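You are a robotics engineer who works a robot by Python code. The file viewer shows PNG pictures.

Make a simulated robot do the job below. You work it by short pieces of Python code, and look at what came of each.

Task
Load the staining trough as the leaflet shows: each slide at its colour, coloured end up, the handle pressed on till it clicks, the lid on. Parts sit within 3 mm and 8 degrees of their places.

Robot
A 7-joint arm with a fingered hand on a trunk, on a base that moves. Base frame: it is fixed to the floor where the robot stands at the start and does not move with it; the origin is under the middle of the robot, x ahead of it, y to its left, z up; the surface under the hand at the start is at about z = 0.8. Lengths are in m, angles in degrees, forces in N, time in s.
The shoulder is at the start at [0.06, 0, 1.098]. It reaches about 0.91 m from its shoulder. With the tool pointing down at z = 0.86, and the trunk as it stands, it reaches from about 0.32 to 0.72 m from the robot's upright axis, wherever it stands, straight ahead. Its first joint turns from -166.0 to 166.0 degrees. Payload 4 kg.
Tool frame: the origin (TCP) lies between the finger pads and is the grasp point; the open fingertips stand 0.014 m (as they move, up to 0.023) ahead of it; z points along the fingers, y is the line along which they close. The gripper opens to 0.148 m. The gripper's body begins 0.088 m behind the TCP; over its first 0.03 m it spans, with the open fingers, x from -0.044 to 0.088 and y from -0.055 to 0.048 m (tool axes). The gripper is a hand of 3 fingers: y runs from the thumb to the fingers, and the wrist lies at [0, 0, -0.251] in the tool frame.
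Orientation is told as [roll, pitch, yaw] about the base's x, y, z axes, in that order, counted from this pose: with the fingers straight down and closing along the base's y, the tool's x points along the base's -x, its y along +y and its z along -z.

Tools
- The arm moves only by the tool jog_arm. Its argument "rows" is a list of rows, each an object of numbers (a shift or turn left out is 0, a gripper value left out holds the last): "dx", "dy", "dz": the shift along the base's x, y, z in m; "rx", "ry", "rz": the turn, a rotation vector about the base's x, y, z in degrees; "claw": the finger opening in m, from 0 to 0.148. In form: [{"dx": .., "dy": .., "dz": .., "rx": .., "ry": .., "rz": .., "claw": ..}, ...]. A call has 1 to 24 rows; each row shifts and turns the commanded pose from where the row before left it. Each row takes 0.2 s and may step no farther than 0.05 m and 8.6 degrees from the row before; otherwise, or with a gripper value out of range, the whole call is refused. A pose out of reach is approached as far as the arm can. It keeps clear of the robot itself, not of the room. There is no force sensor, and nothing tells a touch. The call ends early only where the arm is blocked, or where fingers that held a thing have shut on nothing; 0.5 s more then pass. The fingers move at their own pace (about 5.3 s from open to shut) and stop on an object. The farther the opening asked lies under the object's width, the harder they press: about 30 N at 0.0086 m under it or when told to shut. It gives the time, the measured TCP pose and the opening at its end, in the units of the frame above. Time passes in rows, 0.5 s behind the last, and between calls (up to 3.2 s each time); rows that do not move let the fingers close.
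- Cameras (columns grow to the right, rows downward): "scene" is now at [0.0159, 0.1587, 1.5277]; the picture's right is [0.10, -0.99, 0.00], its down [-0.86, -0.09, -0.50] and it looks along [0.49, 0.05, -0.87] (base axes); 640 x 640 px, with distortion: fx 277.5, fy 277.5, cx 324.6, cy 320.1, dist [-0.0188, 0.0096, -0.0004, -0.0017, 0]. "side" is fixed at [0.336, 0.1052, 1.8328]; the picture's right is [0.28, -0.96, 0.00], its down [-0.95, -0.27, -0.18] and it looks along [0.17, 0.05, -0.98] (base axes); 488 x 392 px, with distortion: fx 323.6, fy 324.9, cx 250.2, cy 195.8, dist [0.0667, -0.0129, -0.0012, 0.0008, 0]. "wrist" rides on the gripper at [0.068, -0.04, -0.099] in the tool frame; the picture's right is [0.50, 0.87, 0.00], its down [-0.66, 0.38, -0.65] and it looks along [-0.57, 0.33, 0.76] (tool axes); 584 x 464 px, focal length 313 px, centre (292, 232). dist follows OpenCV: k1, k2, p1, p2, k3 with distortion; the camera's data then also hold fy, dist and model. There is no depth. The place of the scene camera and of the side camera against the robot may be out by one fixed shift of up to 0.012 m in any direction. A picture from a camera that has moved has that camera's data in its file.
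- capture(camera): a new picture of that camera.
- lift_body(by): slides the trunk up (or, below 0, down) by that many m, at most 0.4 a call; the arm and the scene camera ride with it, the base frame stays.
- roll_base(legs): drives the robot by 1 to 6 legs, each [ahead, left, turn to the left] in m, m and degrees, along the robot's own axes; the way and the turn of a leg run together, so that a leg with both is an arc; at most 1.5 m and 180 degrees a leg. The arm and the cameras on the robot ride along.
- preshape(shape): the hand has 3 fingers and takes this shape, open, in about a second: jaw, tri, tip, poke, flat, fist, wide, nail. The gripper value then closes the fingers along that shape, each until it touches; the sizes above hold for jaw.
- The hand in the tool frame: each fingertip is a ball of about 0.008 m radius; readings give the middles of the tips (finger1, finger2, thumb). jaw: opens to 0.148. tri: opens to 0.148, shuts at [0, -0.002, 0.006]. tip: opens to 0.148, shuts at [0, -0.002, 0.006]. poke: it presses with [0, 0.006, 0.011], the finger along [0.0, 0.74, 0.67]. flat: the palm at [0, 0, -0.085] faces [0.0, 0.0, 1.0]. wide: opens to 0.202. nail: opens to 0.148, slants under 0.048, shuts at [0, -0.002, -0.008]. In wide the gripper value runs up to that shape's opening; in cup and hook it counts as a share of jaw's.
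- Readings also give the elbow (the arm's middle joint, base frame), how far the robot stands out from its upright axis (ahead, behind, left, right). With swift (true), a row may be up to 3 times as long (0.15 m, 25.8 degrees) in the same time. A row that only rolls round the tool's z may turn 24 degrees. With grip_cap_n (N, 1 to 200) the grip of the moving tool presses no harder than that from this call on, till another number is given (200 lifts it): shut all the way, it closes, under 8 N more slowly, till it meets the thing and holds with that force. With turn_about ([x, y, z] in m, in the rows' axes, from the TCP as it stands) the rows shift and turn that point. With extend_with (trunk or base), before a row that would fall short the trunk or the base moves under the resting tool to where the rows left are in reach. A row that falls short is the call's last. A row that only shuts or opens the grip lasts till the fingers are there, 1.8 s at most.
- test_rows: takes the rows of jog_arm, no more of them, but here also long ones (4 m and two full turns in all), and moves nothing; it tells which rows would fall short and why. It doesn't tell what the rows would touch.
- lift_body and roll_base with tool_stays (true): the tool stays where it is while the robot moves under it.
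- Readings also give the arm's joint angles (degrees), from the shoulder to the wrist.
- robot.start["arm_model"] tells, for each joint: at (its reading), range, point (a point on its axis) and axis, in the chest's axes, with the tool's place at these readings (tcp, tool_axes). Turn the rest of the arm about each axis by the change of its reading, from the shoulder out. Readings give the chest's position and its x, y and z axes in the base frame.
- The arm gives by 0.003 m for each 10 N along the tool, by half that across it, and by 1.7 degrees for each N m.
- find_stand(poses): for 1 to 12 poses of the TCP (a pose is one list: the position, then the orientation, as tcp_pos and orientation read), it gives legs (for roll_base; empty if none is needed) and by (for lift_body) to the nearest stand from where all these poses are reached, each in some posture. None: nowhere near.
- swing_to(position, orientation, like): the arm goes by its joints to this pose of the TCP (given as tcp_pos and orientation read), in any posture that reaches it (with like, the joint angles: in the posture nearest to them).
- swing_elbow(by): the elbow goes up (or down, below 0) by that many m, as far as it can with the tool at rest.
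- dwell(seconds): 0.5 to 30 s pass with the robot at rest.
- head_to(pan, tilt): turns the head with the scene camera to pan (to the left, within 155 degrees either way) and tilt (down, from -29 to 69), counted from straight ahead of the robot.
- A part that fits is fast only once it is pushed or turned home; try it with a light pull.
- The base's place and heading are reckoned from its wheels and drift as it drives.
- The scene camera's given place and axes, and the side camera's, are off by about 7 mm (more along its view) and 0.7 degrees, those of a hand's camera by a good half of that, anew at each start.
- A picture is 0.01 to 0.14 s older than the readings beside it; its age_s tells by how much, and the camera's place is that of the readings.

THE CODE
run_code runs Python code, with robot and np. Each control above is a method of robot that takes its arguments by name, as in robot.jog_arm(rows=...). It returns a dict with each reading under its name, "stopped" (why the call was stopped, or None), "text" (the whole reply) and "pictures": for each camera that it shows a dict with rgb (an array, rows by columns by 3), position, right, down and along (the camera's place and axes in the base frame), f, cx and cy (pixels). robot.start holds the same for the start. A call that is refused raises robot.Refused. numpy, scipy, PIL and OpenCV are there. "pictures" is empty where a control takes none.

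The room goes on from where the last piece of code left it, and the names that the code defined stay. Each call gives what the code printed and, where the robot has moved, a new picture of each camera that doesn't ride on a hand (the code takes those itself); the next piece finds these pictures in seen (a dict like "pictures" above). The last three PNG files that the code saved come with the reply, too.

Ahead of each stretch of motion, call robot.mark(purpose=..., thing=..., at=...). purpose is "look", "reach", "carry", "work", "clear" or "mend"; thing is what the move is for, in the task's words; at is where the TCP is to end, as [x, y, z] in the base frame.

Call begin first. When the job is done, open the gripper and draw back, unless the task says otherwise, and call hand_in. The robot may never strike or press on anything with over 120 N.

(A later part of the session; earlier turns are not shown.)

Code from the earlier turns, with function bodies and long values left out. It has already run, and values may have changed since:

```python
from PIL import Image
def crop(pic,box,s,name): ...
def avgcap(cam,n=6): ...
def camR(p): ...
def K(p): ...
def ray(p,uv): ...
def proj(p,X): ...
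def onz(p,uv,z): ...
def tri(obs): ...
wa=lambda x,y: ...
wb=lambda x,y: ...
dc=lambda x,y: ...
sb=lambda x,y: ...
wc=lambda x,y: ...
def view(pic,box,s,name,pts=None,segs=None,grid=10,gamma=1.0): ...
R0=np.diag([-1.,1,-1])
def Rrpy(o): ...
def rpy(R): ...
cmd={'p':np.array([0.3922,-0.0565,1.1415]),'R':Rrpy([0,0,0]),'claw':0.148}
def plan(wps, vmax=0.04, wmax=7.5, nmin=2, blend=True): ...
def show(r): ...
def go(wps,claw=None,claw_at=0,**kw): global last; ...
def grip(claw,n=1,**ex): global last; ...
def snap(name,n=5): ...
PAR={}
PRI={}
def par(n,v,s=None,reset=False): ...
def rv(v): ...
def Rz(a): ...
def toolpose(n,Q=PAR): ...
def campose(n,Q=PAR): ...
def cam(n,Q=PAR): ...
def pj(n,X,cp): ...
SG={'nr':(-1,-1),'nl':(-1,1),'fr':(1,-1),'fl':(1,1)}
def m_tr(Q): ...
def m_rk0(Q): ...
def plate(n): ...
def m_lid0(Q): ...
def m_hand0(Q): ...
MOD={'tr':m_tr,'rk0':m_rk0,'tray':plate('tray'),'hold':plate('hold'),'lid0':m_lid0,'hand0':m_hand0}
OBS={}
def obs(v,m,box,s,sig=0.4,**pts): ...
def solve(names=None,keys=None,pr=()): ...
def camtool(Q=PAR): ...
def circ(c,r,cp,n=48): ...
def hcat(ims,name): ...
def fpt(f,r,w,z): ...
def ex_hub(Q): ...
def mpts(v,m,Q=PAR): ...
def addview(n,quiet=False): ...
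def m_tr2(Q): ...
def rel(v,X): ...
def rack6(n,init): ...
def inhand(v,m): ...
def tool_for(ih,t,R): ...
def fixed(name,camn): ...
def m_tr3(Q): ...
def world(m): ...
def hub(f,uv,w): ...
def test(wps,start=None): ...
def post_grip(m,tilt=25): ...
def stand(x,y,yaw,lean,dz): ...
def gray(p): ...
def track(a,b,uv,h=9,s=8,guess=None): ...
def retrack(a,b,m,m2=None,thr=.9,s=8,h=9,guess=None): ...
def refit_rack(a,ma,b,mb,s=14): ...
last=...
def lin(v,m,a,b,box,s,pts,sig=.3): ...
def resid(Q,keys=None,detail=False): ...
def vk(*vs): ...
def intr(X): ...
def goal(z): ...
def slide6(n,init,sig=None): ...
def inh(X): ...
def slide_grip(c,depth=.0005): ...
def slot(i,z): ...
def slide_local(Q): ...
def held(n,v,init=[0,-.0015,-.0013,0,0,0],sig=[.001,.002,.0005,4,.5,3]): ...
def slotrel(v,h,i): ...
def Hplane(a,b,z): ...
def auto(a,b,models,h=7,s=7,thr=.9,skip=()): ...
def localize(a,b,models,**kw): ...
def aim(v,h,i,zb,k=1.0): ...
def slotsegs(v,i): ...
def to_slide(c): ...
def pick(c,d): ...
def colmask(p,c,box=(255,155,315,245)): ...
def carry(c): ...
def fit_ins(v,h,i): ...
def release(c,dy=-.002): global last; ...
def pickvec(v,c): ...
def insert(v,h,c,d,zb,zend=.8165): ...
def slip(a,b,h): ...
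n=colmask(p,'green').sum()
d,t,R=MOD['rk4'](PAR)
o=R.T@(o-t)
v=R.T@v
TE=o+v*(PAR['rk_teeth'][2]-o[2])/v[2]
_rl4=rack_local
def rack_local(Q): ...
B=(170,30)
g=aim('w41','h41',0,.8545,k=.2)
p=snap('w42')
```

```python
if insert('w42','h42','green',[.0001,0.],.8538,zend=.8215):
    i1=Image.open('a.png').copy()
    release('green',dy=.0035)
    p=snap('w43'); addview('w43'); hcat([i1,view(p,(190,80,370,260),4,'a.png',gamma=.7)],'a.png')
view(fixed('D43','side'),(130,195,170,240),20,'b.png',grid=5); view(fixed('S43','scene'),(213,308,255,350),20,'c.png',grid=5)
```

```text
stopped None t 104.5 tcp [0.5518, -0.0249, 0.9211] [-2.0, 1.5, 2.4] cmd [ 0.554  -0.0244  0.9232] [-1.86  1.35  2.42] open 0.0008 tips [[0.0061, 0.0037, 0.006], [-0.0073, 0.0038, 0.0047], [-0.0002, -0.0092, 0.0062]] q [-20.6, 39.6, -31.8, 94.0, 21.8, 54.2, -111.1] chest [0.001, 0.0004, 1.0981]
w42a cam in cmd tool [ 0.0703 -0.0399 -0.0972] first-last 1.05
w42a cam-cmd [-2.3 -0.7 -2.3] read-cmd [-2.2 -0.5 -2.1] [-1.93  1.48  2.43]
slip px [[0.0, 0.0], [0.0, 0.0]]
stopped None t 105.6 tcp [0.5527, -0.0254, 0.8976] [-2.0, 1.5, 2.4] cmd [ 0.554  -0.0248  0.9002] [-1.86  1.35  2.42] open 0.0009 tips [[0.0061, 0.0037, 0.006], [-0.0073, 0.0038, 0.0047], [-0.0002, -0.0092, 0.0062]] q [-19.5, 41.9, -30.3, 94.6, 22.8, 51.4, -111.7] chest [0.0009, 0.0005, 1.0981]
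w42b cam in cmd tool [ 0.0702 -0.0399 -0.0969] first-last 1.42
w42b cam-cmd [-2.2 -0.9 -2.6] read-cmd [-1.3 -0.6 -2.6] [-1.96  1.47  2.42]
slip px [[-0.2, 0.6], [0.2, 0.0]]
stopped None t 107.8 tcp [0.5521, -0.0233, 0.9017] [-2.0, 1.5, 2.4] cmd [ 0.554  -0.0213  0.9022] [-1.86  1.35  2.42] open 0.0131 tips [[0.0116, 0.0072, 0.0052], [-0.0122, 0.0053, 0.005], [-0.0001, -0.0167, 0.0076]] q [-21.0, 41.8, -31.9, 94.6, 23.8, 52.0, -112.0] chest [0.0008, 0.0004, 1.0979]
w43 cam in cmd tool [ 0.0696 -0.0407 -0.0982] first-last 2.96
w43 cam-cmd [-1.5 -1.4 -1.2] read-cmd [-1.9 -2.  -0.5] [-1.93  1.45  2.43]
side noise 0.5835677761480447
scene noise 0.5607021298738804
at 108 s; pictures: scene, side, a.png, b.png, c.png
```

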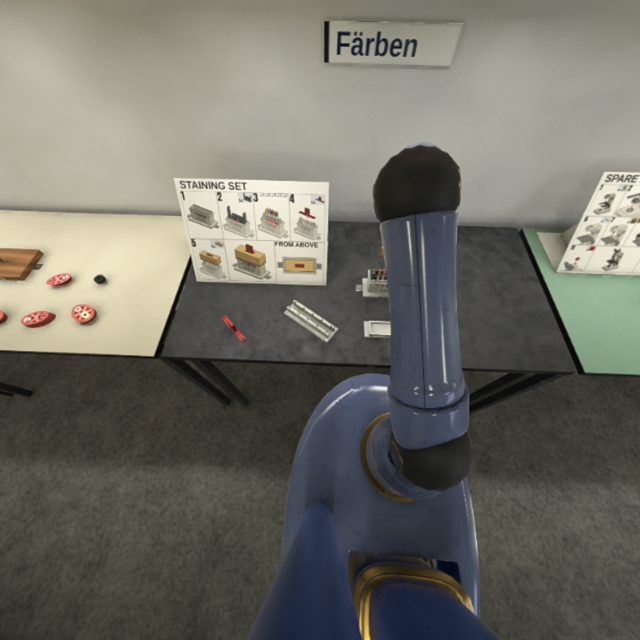

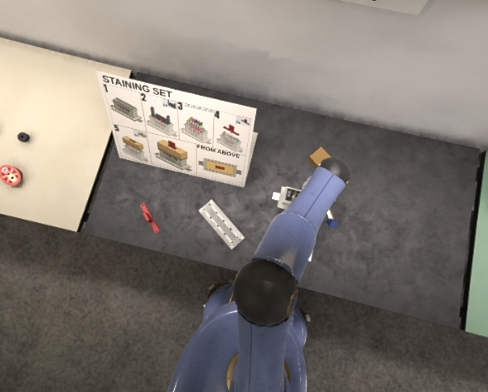

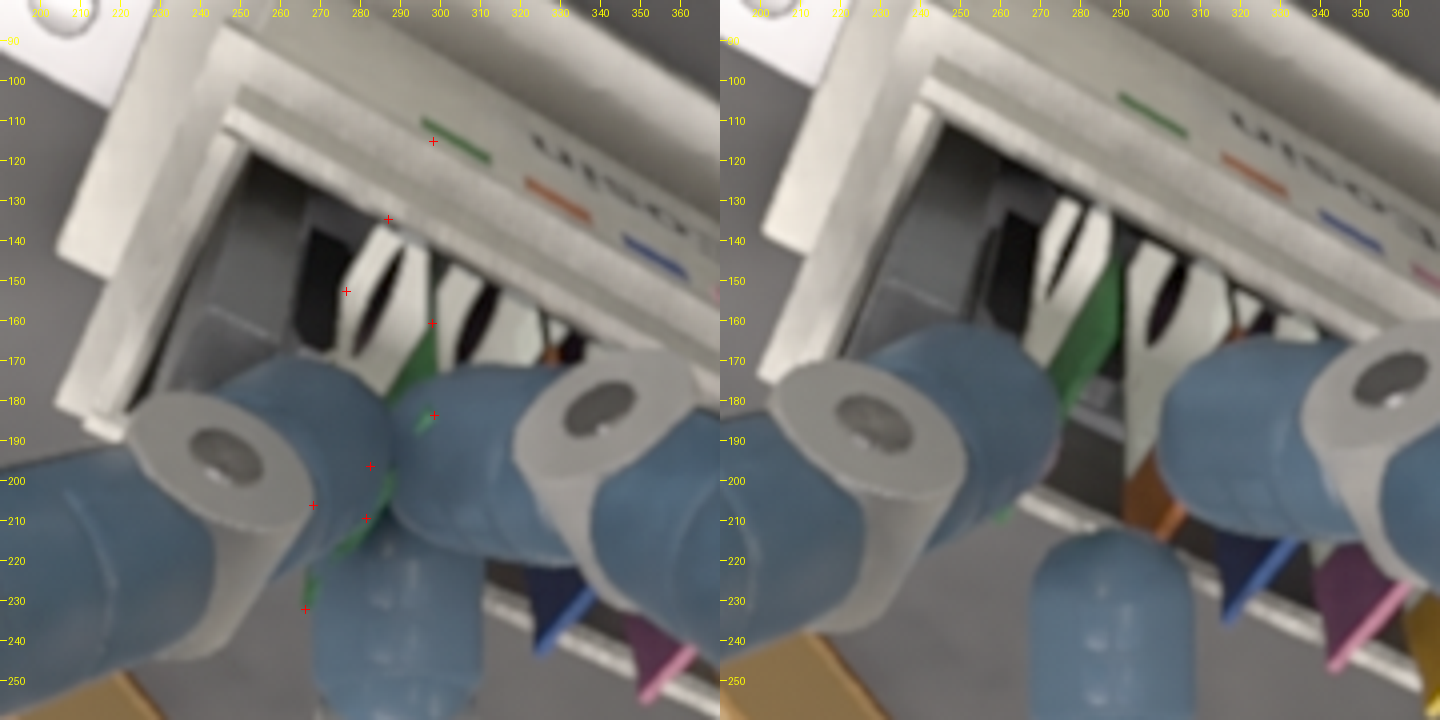

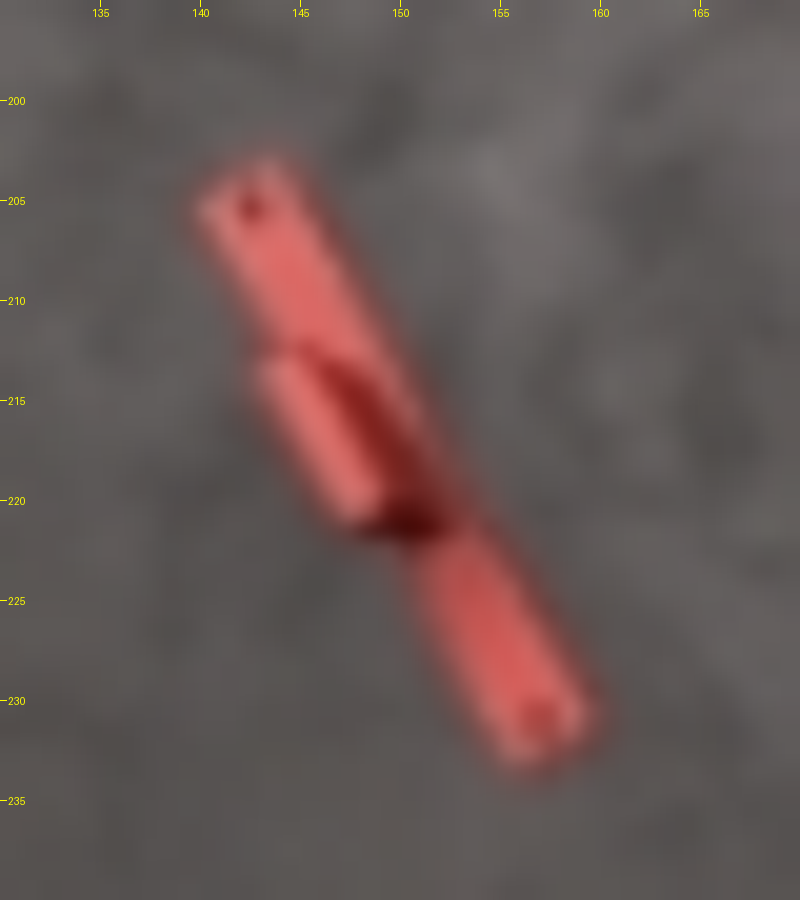

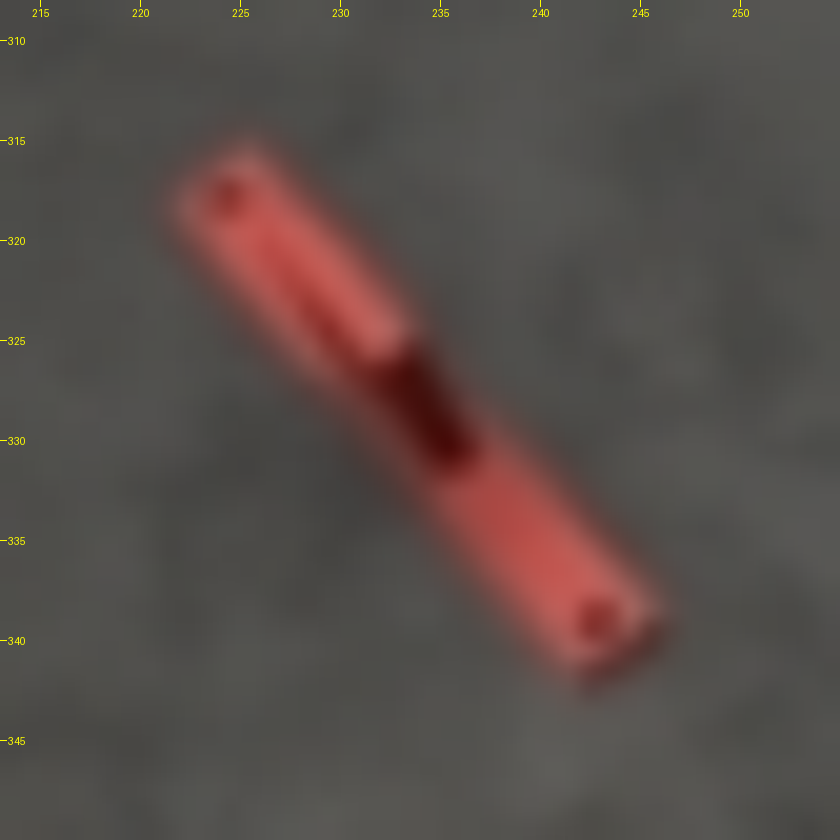

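```python
S=cam('S43');D=cam('D43'); dd=lambda x,y:(130+x/20,195+y/20); ss=lambda x,y:(213+x/20,308+y/20)
S['position']=cam('S0')['position']; S['right'],S['down'],S['along']=campose('S0')[1].T
ha=tri([(D,dd(250,208)),(S,ss(229,198))]); hb=tri([(D,dd(539,718)),(S,ss(597,620))]); ht=tri([(D,dd(364,510)),(S,ss(393,352))]); print(ha,hb,ht)
a=onz(D,dd(250,208),.806); b=onz(D,dd(539,718),.806); print(a,b,np.linalg.norm(a-b),onz(S,ss(229,198),.806),onz(S,ss(597,620),.806))
hc=(ha[0]+hb[0]+a+b)/4; hy=np.degrees(np.arctan2(*(a-b)[[1,0]])); print(hc,hy)
ph=np.array([hc[0],hc[1],.875]); p0=cmd['p'].copy()
wps=[(p0+[0,0,.02],None,.015),([.535,.02,.945],[0,0,-12]),([.40,.37,.935],[0,0,hy-180+18]),(ph,[0,0,hy-180])]
test([(w[0],cmd['R'] if w[1] is None else w[1]) for w in wps]+[(ph-[0,0,.05],[0,0,hy-180]),([.552,0,.95],[0,0,-87])])
```

```text
(array([0.3955, 0.484 , 0.8036]), array([ 0.3655,  0.058 , -0.346 , -0.0291])) (array([0.3318, 0.4121, 0.8038]), array([ 0.3661,  0.0744, -0.3389, -0.0346])) (array([0.3545, 0.4381, 0.8388]), array([ 0.4072,  0.0727, -0.3779, -0.0347]))
[0.3952 0.4843 0.806 ] [0.3317 0.4126 0.806 ] 0.0957341961639534 [0.3942 0.4818 0.806 ] [0.3308 0.4103 0.806 ]
[0.3635 0.4483 0.8048] 48.454310102931515
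every row is in reach
fingertips at the last pose, as now bent (base frame): [[0.557, 0.01, 0.943], [0.557, -0.013, 0.944], [0.534, -0.002, 0.942]]
at 108 s; pictures: scene, side
```

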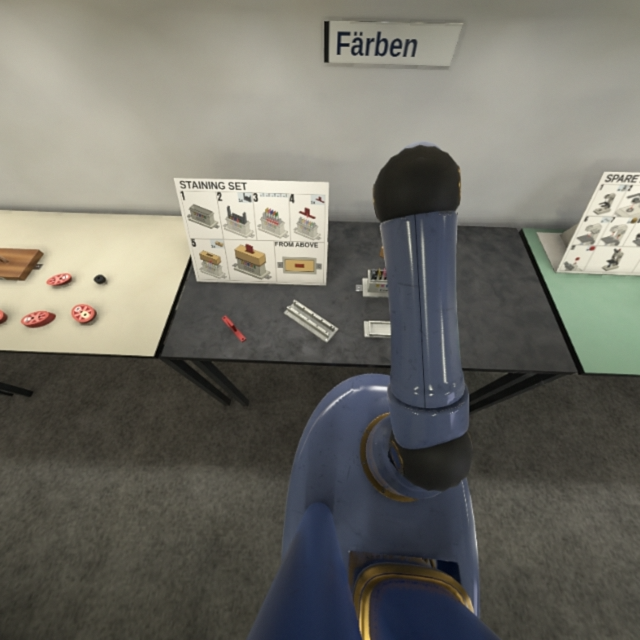

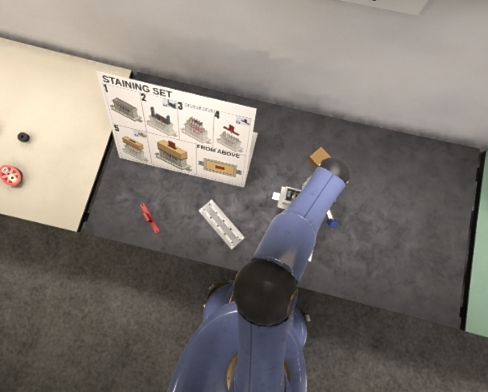

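```python
robot.mark(purpose='reach',thing='handle',at=[float(hc[0]),float(hc[1]),0.83])
wps[-1]=(ph+Rrpy([0,0,hy-180])@[0,.003,0],[0,0,hy-180])
r=go(wps,wmax=8,claw=.028,claw_at=4)
p=snap('w44'); addview('w44'); view(p,(0,0,584,464),2,'a.png',grid=50); view(p,(210,40,390,270),5,'b.png',gamma=.8)
hcat([view(fixed('D44','side'),(270,180,335,220),11,'c.png',gamma=.7),view(fixed('S44','scene'),(355,258,415,300),11,'c.png',gamma=.7)],'c.png')
```

```text
stopped None t 112.5 tcp [0.3638, 0.4467, 0.8714] [0.0, 0.1, -131.6] cmd [0.3658 0.4463 0.875 ] [   0.      0.   -131.55] open 0.0274 tips [[0.0192, 0.0108, 0.006], [-0.0192, 0.0109, 0.0066], [-0.0008, -0.0224, 0.0066]] q [-87.6, 59.9, -53.7, 83.5, 51.5, 63.2, 65.4] chest [0.0008, 0.0004, 1.0986]
w44 cam in cmd tool [ 0.0677 -0.0414 -0.0971] first-last 1.77
w44 cam-cmd [-2.4  0.8 -2.2] read-cmd [-2.   0.4 -3.6] [  -0.06    0.   -131.62]
side noise 0.5831583259451236
scene noise 0.5603449641872565
at 113 s; pictures: scene, side, a.png, b.png, c.png
```

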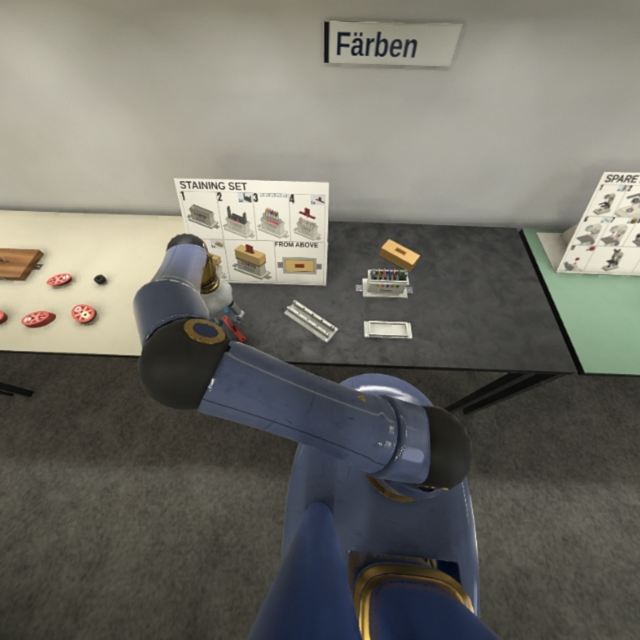

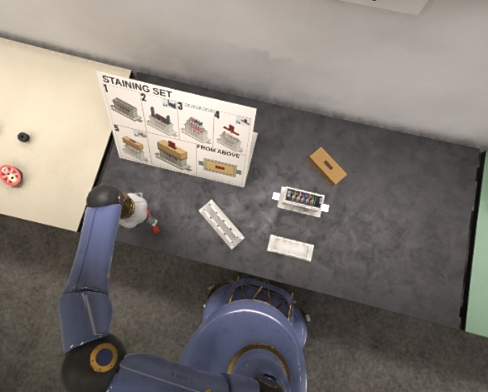

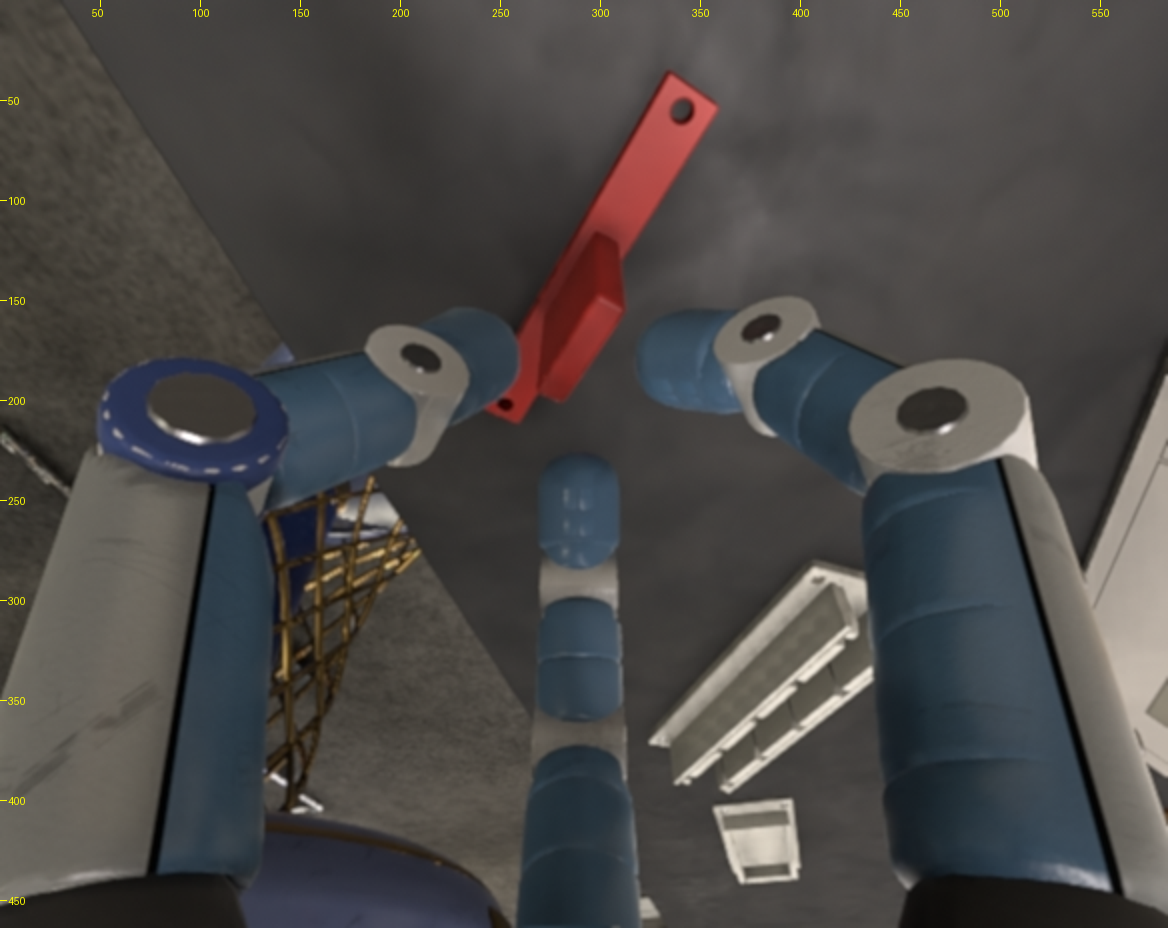

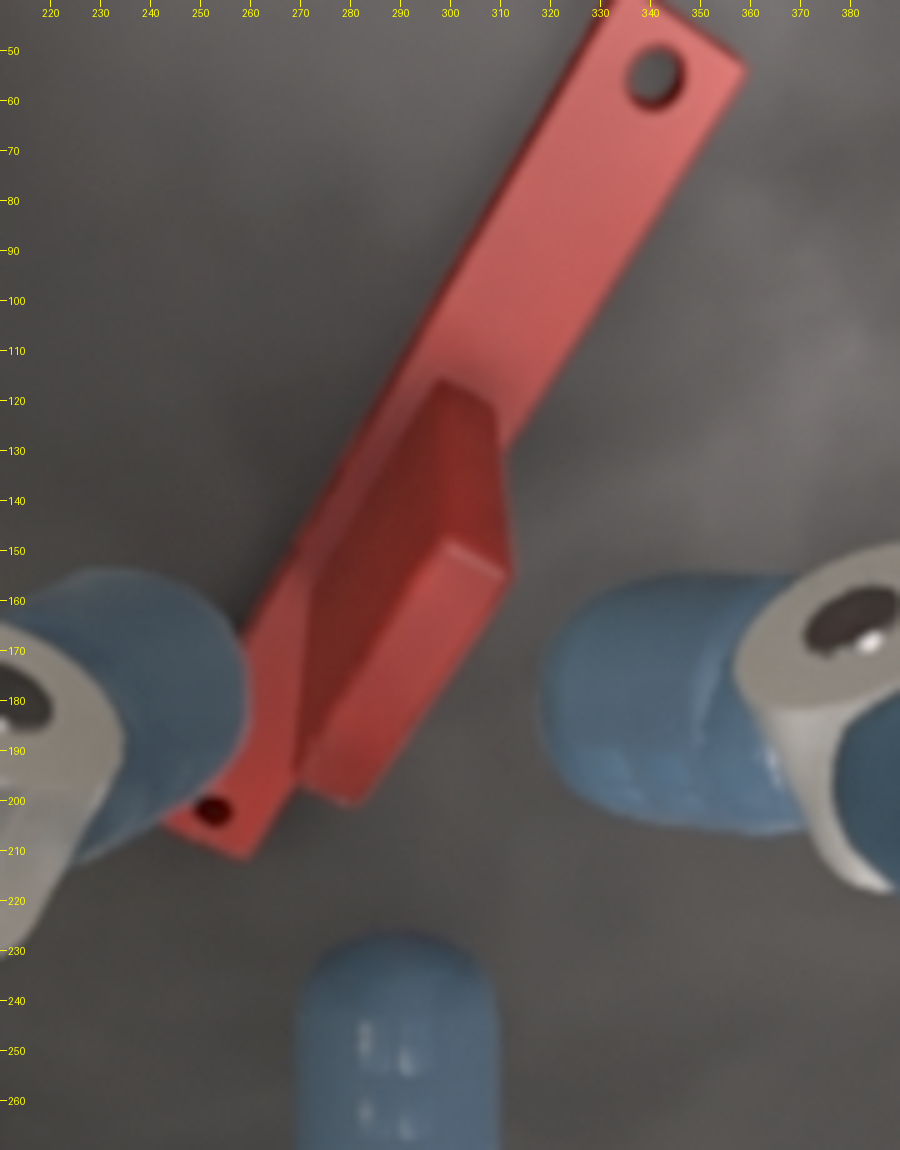

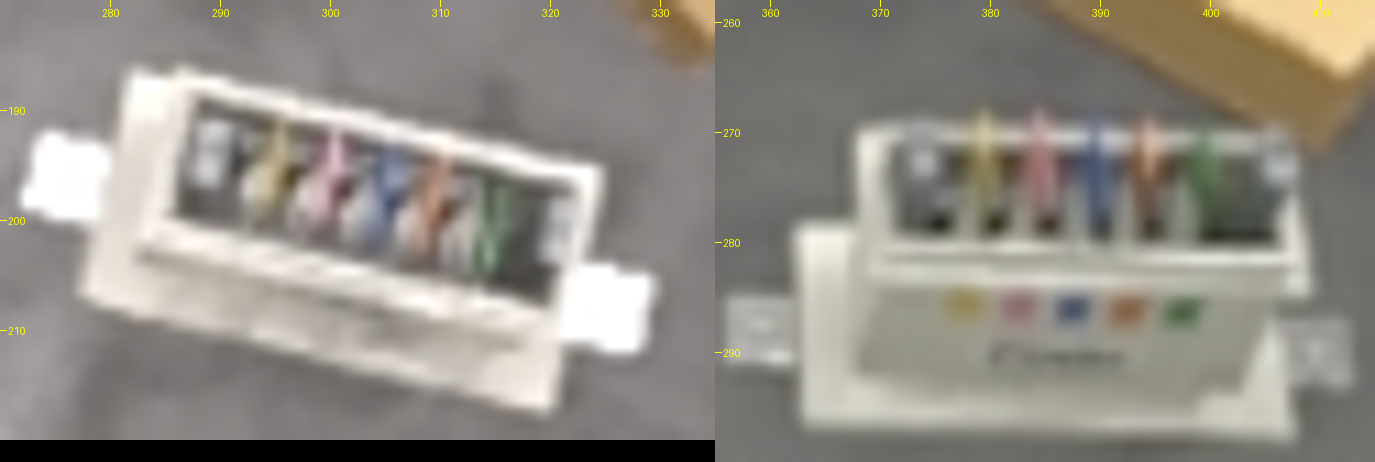

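```python
par('hd_d',[.054,.007,.015,.0035,.032],[.003,.002,.003,.002,.006],reset=True)
def hd_local(Q):
    L,W,l,w,h=Q['hd_d']; d=dict(hn=[-.048,0,0],hf=[.048,0,0])
    for k,(a,c) in SG.items(): d['b'+k]=[a*L,c*W,0]; d['t'+k]=[a*l,c*w,h]; d['u'+k]=[a*l,c*w,0]
    return d
par('hd0',[hc[0],hc[1],.805,hy-180],[.003,.003,.001,3],reset=True)
MOD['hd0']=lambda Q:(hd_local(Q),Q['hd0'][:3],Rz(Q['hd0'][3]))
obs('w44','hd0',(210,40),5,.35,hn=(655,78),hf=(213,812),bnl=(751,69),bfl=(247,860),tnr=(446,539),tnl=(514,575),tfl=(358,811),tfr=(295,782,.6),unr=(438,377),unl=(497,406)); obs('w44','hd0',(0,0),2,.6,bnr=(671,70))
PRI['w44']=(np.zeros(6),np.array([.001]*3+[.1]*3))
obs('w44','hold',(0,0),2,.7,sfl=(818,579),fr=(649,742)); 
print({k:v for k,v in mpts('w44','hold').items()})
OBS.pop(('w44','hold'))
solve(names=['w44','hd0','hd_d'],keys=vk('w44'),pr='all'); _=resid(PAR,vk('w44'),True); print(rel('w44',PAR['hd0'][:3]),toolpose('w44')[0]-cmd['p'])
```

```text
{'nr': array([322.4249, 368.8884]), 'snr': array([329.7244, 368.1122]), 'nl': array([404.9788, 281.1582]), 'snl': array([407.5421, 287.9514]), 'fr': array([366.0784, 376.569 ]), 'sfr': array([363.9814, 374.1967]), 'fl': array([461.2067, 296.0064]), 'sfl': array([450.8675, 299.1636])}
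w44 [-0.0001  0.0002 -0.0013  0.005  -0.0366 -0.    ] +- [0.001  0.001  0.001  0.0996 0.0892 0.0999]
hd0 [   0.3646    0.4464    0.8063 -131.548 ] +- [0.001 0.001 0.001 0.151]
hd_d [0.0531 0.0071 0.0144 0.0035 0.0377] +- [0.0002 0.0001 0.0001 0.0001 0.0003]
cost 7.3 37
w44 hd0 rms 0.3 mean [-0.06  0.01] worst bnr [-0.63  0.69]
[-0.0003  0.0003  0.0659] [-0.0012  0.0005 -0.0028]
at 113 s; pictures: none, as the robot has not moved
```

```python
pg=cmd['p']+cmd['R']@[-.0003,.0036,.0480]
robot.mark(purpose='reach',thing='handle',at=list(map(float,pg)))
r=go([(pg+[0,0,.032],None,.016),(pg,None,.018)])
r=grip(0.0,grip_cap_n=25)
p=snap('w45'); addview('w45'); view(p,(200,50,390,290),5,'a.png',gamma=.8)
```

```text
stopped None t 113.7 tcp [0.3671, 0.4423, 0.8264] [0.1, 0.1, -131.5] cmd [0.3683 0.4437 0.827 ] [   0.      0.   -131.55] open 0.0274 tips [[0.0192, 0.0108, 0.006], [-0.0192, 0.0109, 0.0066], [-0.0008, -0.0224, 0.0066]] q [-86.0, 63.9, -51.1, 84.1, 54.7, 59.0, 63.1] chest [-0.0002, 0.0009, 1.0971]
stopped None t 115.4 tcp [0.3671, 0.4422, 0.8266] [0.1, 0.1, -131.5] cmd [0.3683 0.4437 0.827 ] [   0.      0.   -131.55] open 0.0094 tips [[0.0056, 0.0067, 0.0039], [-0.0053, 0.0073, 0.0023], [0.0, -0.0107, 0.0048]] q [-86.1, 63.9, -51.1, 84.1, 54.7, 58.9, 63.0] chest [-0.0002, 0.0008, 1.0972]
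w45 cam in cmd tool [ 0.0678 -0.0393 -0.0976] first-last 0.94
w45 cam-cmd [-0.5 -0.4 -1.8] read-cmd [-1.2 -1.5 -0.4] [  -0.02    0.03 -131.54]
at 115 s; pictures: scene, side, a.png
```

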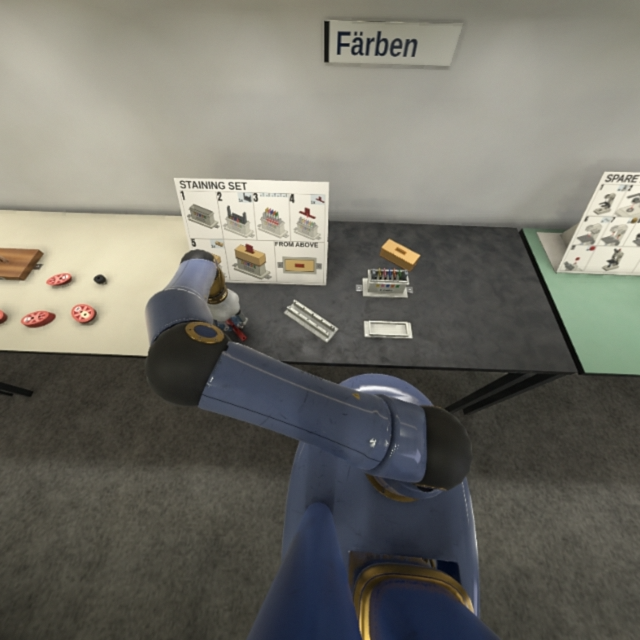

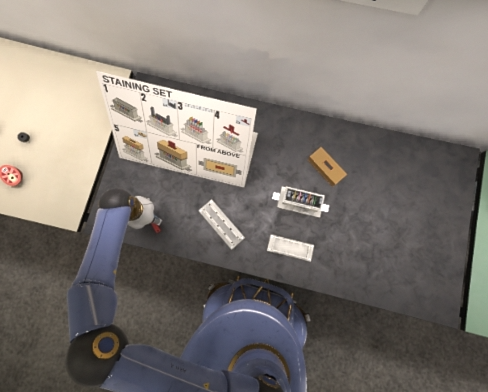

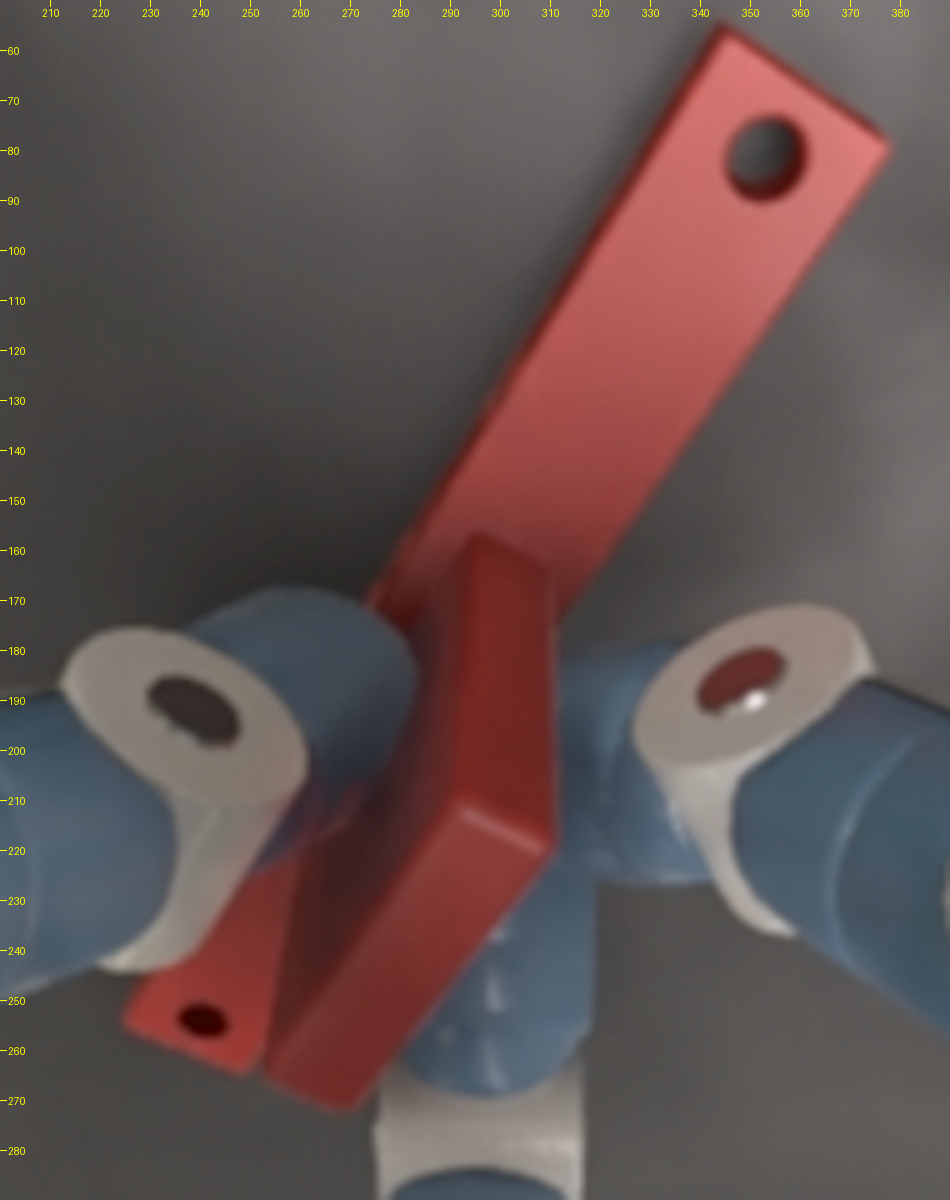

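```python
def heldh(n,v,init=[0,-.002,.018,0,0,0]):
    par(n,init,[.003,.003,.003,4,4,4],reset=True)
    def f(Q): t=Q[n]; pt,Rt=toolpose(v,Q); return hd_local(Q),pt+Rt@t[:3],Rt@R0@Rz(t[5])@rv([t[3],t[4],0])
    MOD[n]=f
heldh('k45','w45')
obs('w45','k45',(200,50),5,.35,hn=(766,157),hf=(203,1021),bnr=(722,26),bnl=(895,146),bfr=(120,1025),bfl=(248,1077),tnr=(459,806),tnl=(554,851),tfl=(350,1116,.6),tfr=(257,1076,.6),unr=(472,529),unl=(550,568))
solve(names=['k45','hd_d','hd0','w44'],keys=[('w45','k45')]+vk('w44'),pr='all'); _=resid(PAR,vk('w45'),True)
ih=inhand('w45','k45'); t=PAR['rk']
def hgoal(ih,z): t=PAR['rk']; return tool_for(ih,[t[0],t[1],z],Rz(t[5]-90))
pg,Rg=hgoal(ih,.8955+.005+.02); pg=pg+[.0015,.001,.001]; print(pg,rpy(Rg))
robot.mark(purpose='carry',thing='handle',at=list(map(float,hgoal(ih,.894)[0])))
p0=cmd['p'].copy()
r=go([(p0+[0,0,.03],None,.018),([.385,.40,.92],[0,0,-126]),([.45,.22,.965],[0,0,-108]),([.535,.04,.96],Rg),(pg,Rg,.022)],vmax=.042)
p=snap('w46'); addview('w46'); view(p,(0,0,584,464),2,'a.png',grid=50,gamma=.8); view(p,(170,10,420,290),5,'b.png',gamma=.8,pts=[u for k,u in mpts('w46','rk').items() if k[0] in 'pP']+[u for k,u in mpts('w46','tr').items() if k[0] in 'bsoil' and k[:2]!='lw'])
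```

```text
k45 [ 0.0008 -0.0024  0.017   2.3428  0.026   0.3827] +- [0.0001 0.0001 0.0003 0.1913 0.2031 0.0886]
hd_d [0.053  0.0072 0.0143 0.0035 0.0375] +- [0.0001 0.0001 0.0001 0.0001 0.0003]
hd0 [   0.3646    0.4465    0.8065 -131.5562] +- [0.001  0.001  0.001  0.1508]
w44 [-0.0001  0.0002 -0.0015 -0.0104 -0.0471  0.    ] +- [0.001  0.001  0.001  0.0985 0.0893 0.0999]
cost 14.8 67
w45 k45 rms 0.34 mean [0.04 0.04] worst tfr [0.94 0.94]
[0.5563 0.0019 0.9384] [ -2.3426  -0.0416 -87.4635]
stopped None t 119.2 tcp [0.5547, 0.0003, 0.9377] [-2.5, 0.2, -87.2] cmd [0.5563 0.0019 0.9384] [ -2.34  -0.04 -87.46] open 0.0093 tips [[0.0056, 0.0067, 0.0039], [-0.0053, 0.0073, 0.0023], [0.0, -0.0107, 0.0048]] q [-32.8, 45.4, -49.5, 91.2, 36.9, 63.8, -29.4] chest [-0.0, 0.0005, 1.0968]
w46 cam in cmd tool [ 0.0661 -0.04   -0.0981] first-last 7.24
w46 cam-cmd [-0.5 -1.4 -1.8] read-cmd [-1.6 -1.6 -0.7] [ -2.46   0.18 -87.28]
at 119 s; pictures: scene, side, a.png, b.png
```

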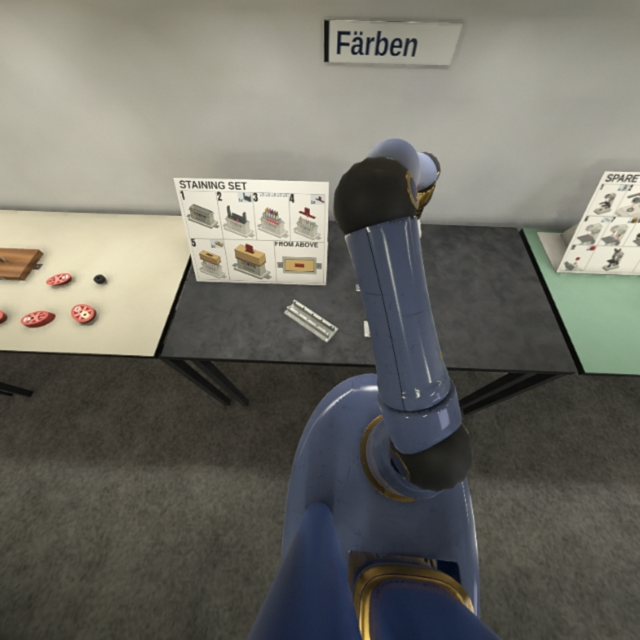

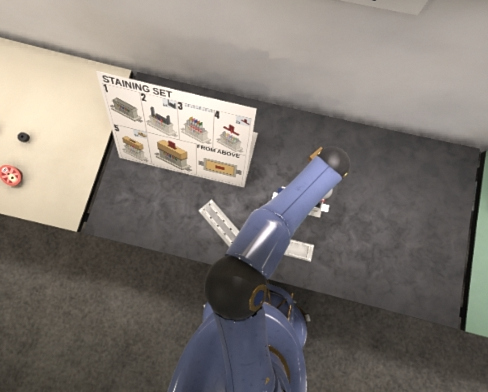

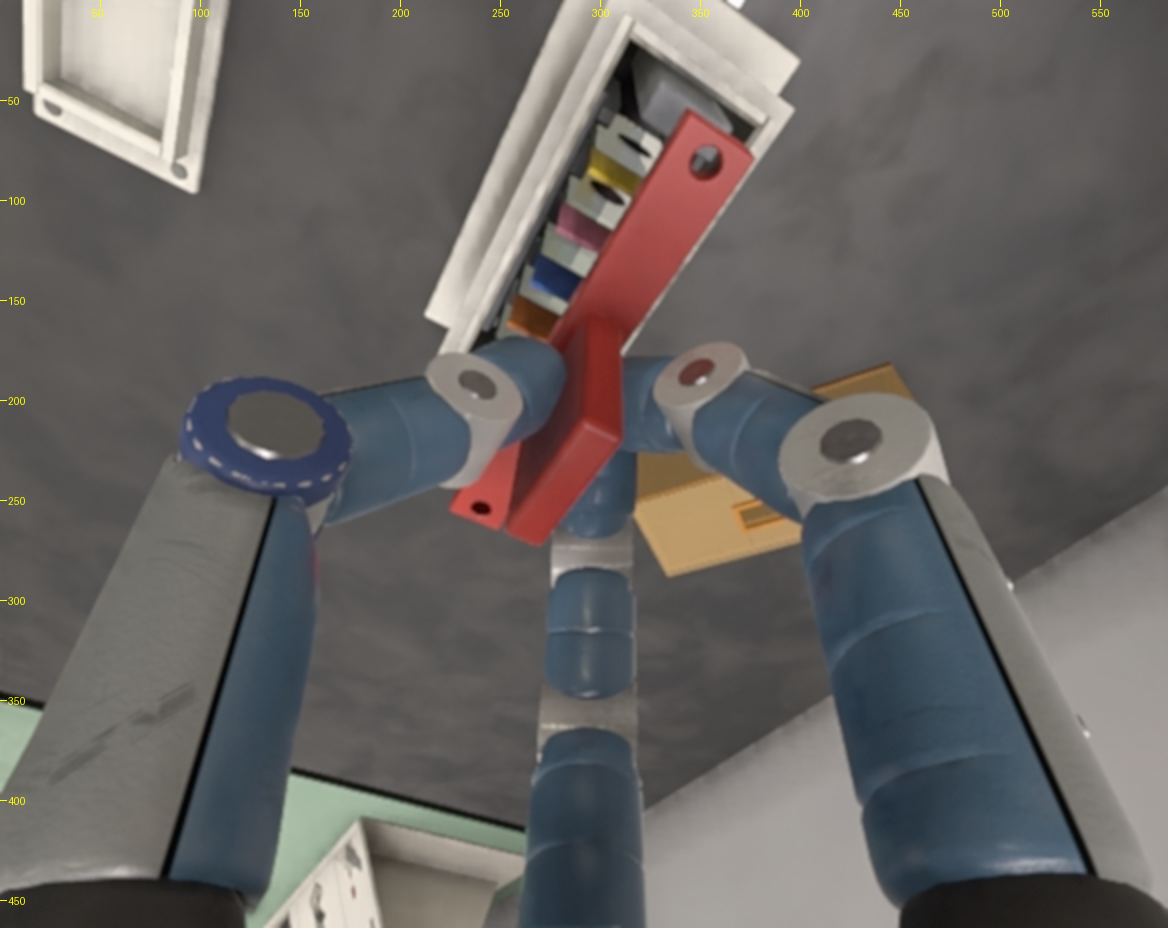

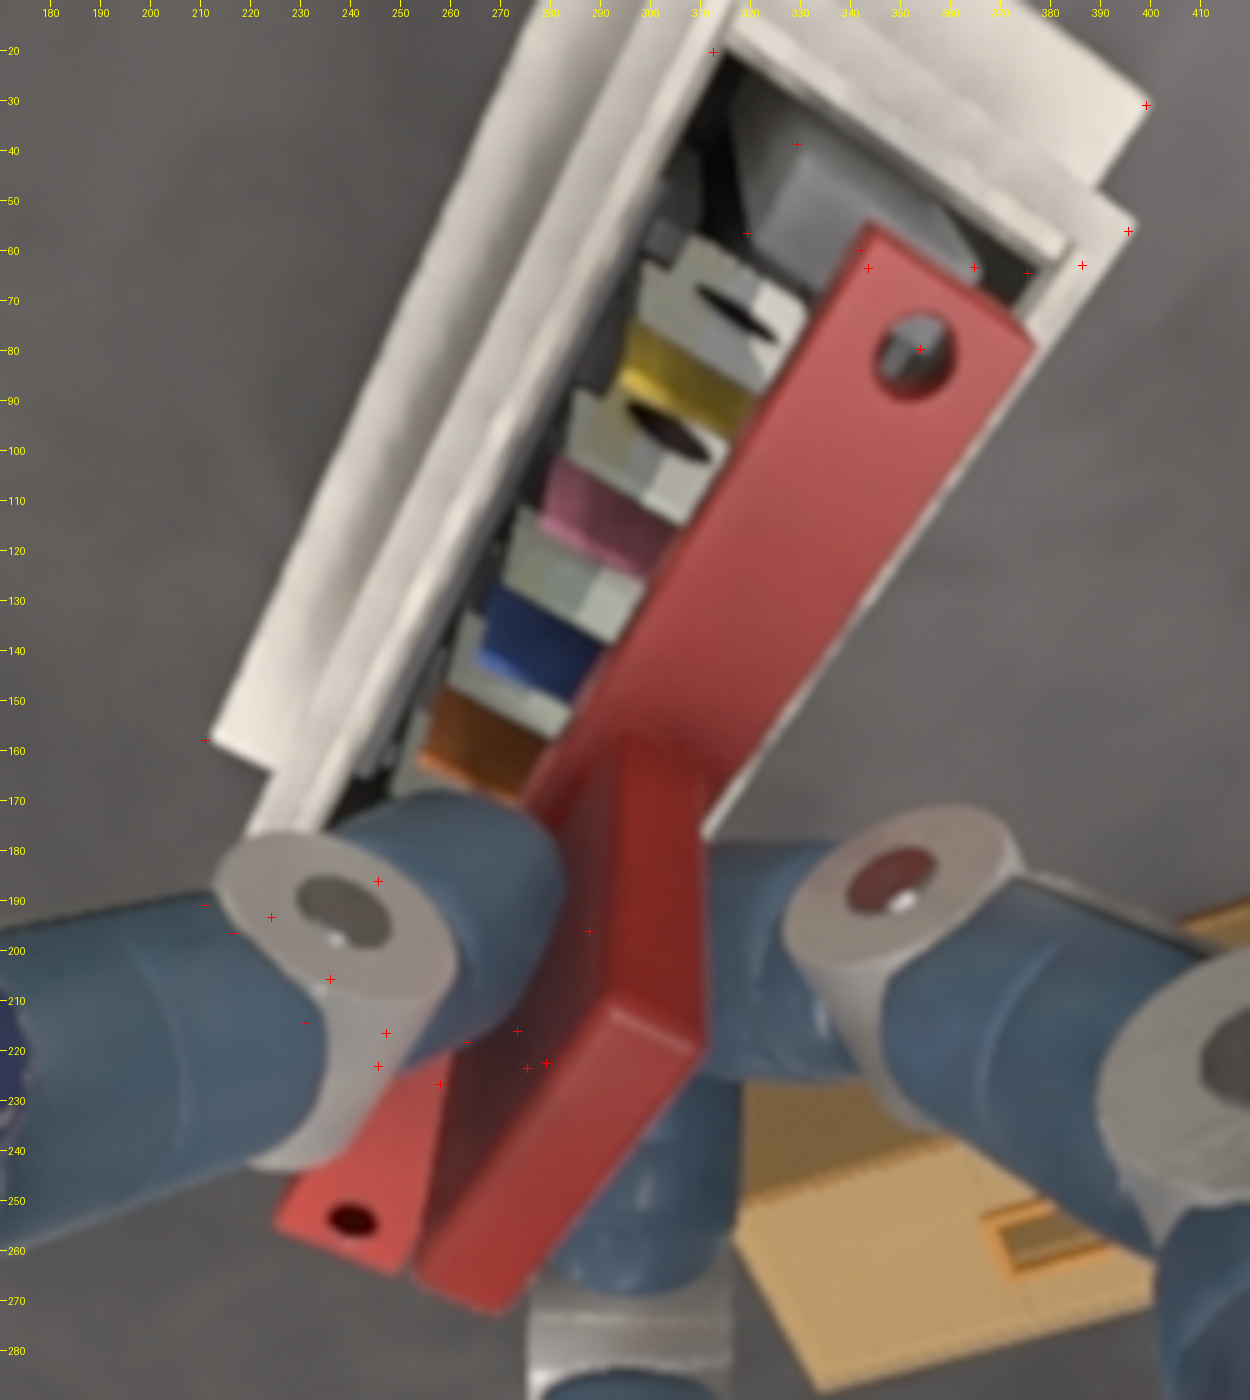

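```python
view(p,(285,0,405,105),11,'a.png',gamma=.8); view(p,(200,90,330,200),9,'b.png',gamma=.55); view(p,(0,20,120,110),7,'c.png')
```

```text
at 119 s; pictures: a.png, b.png, c.png
```

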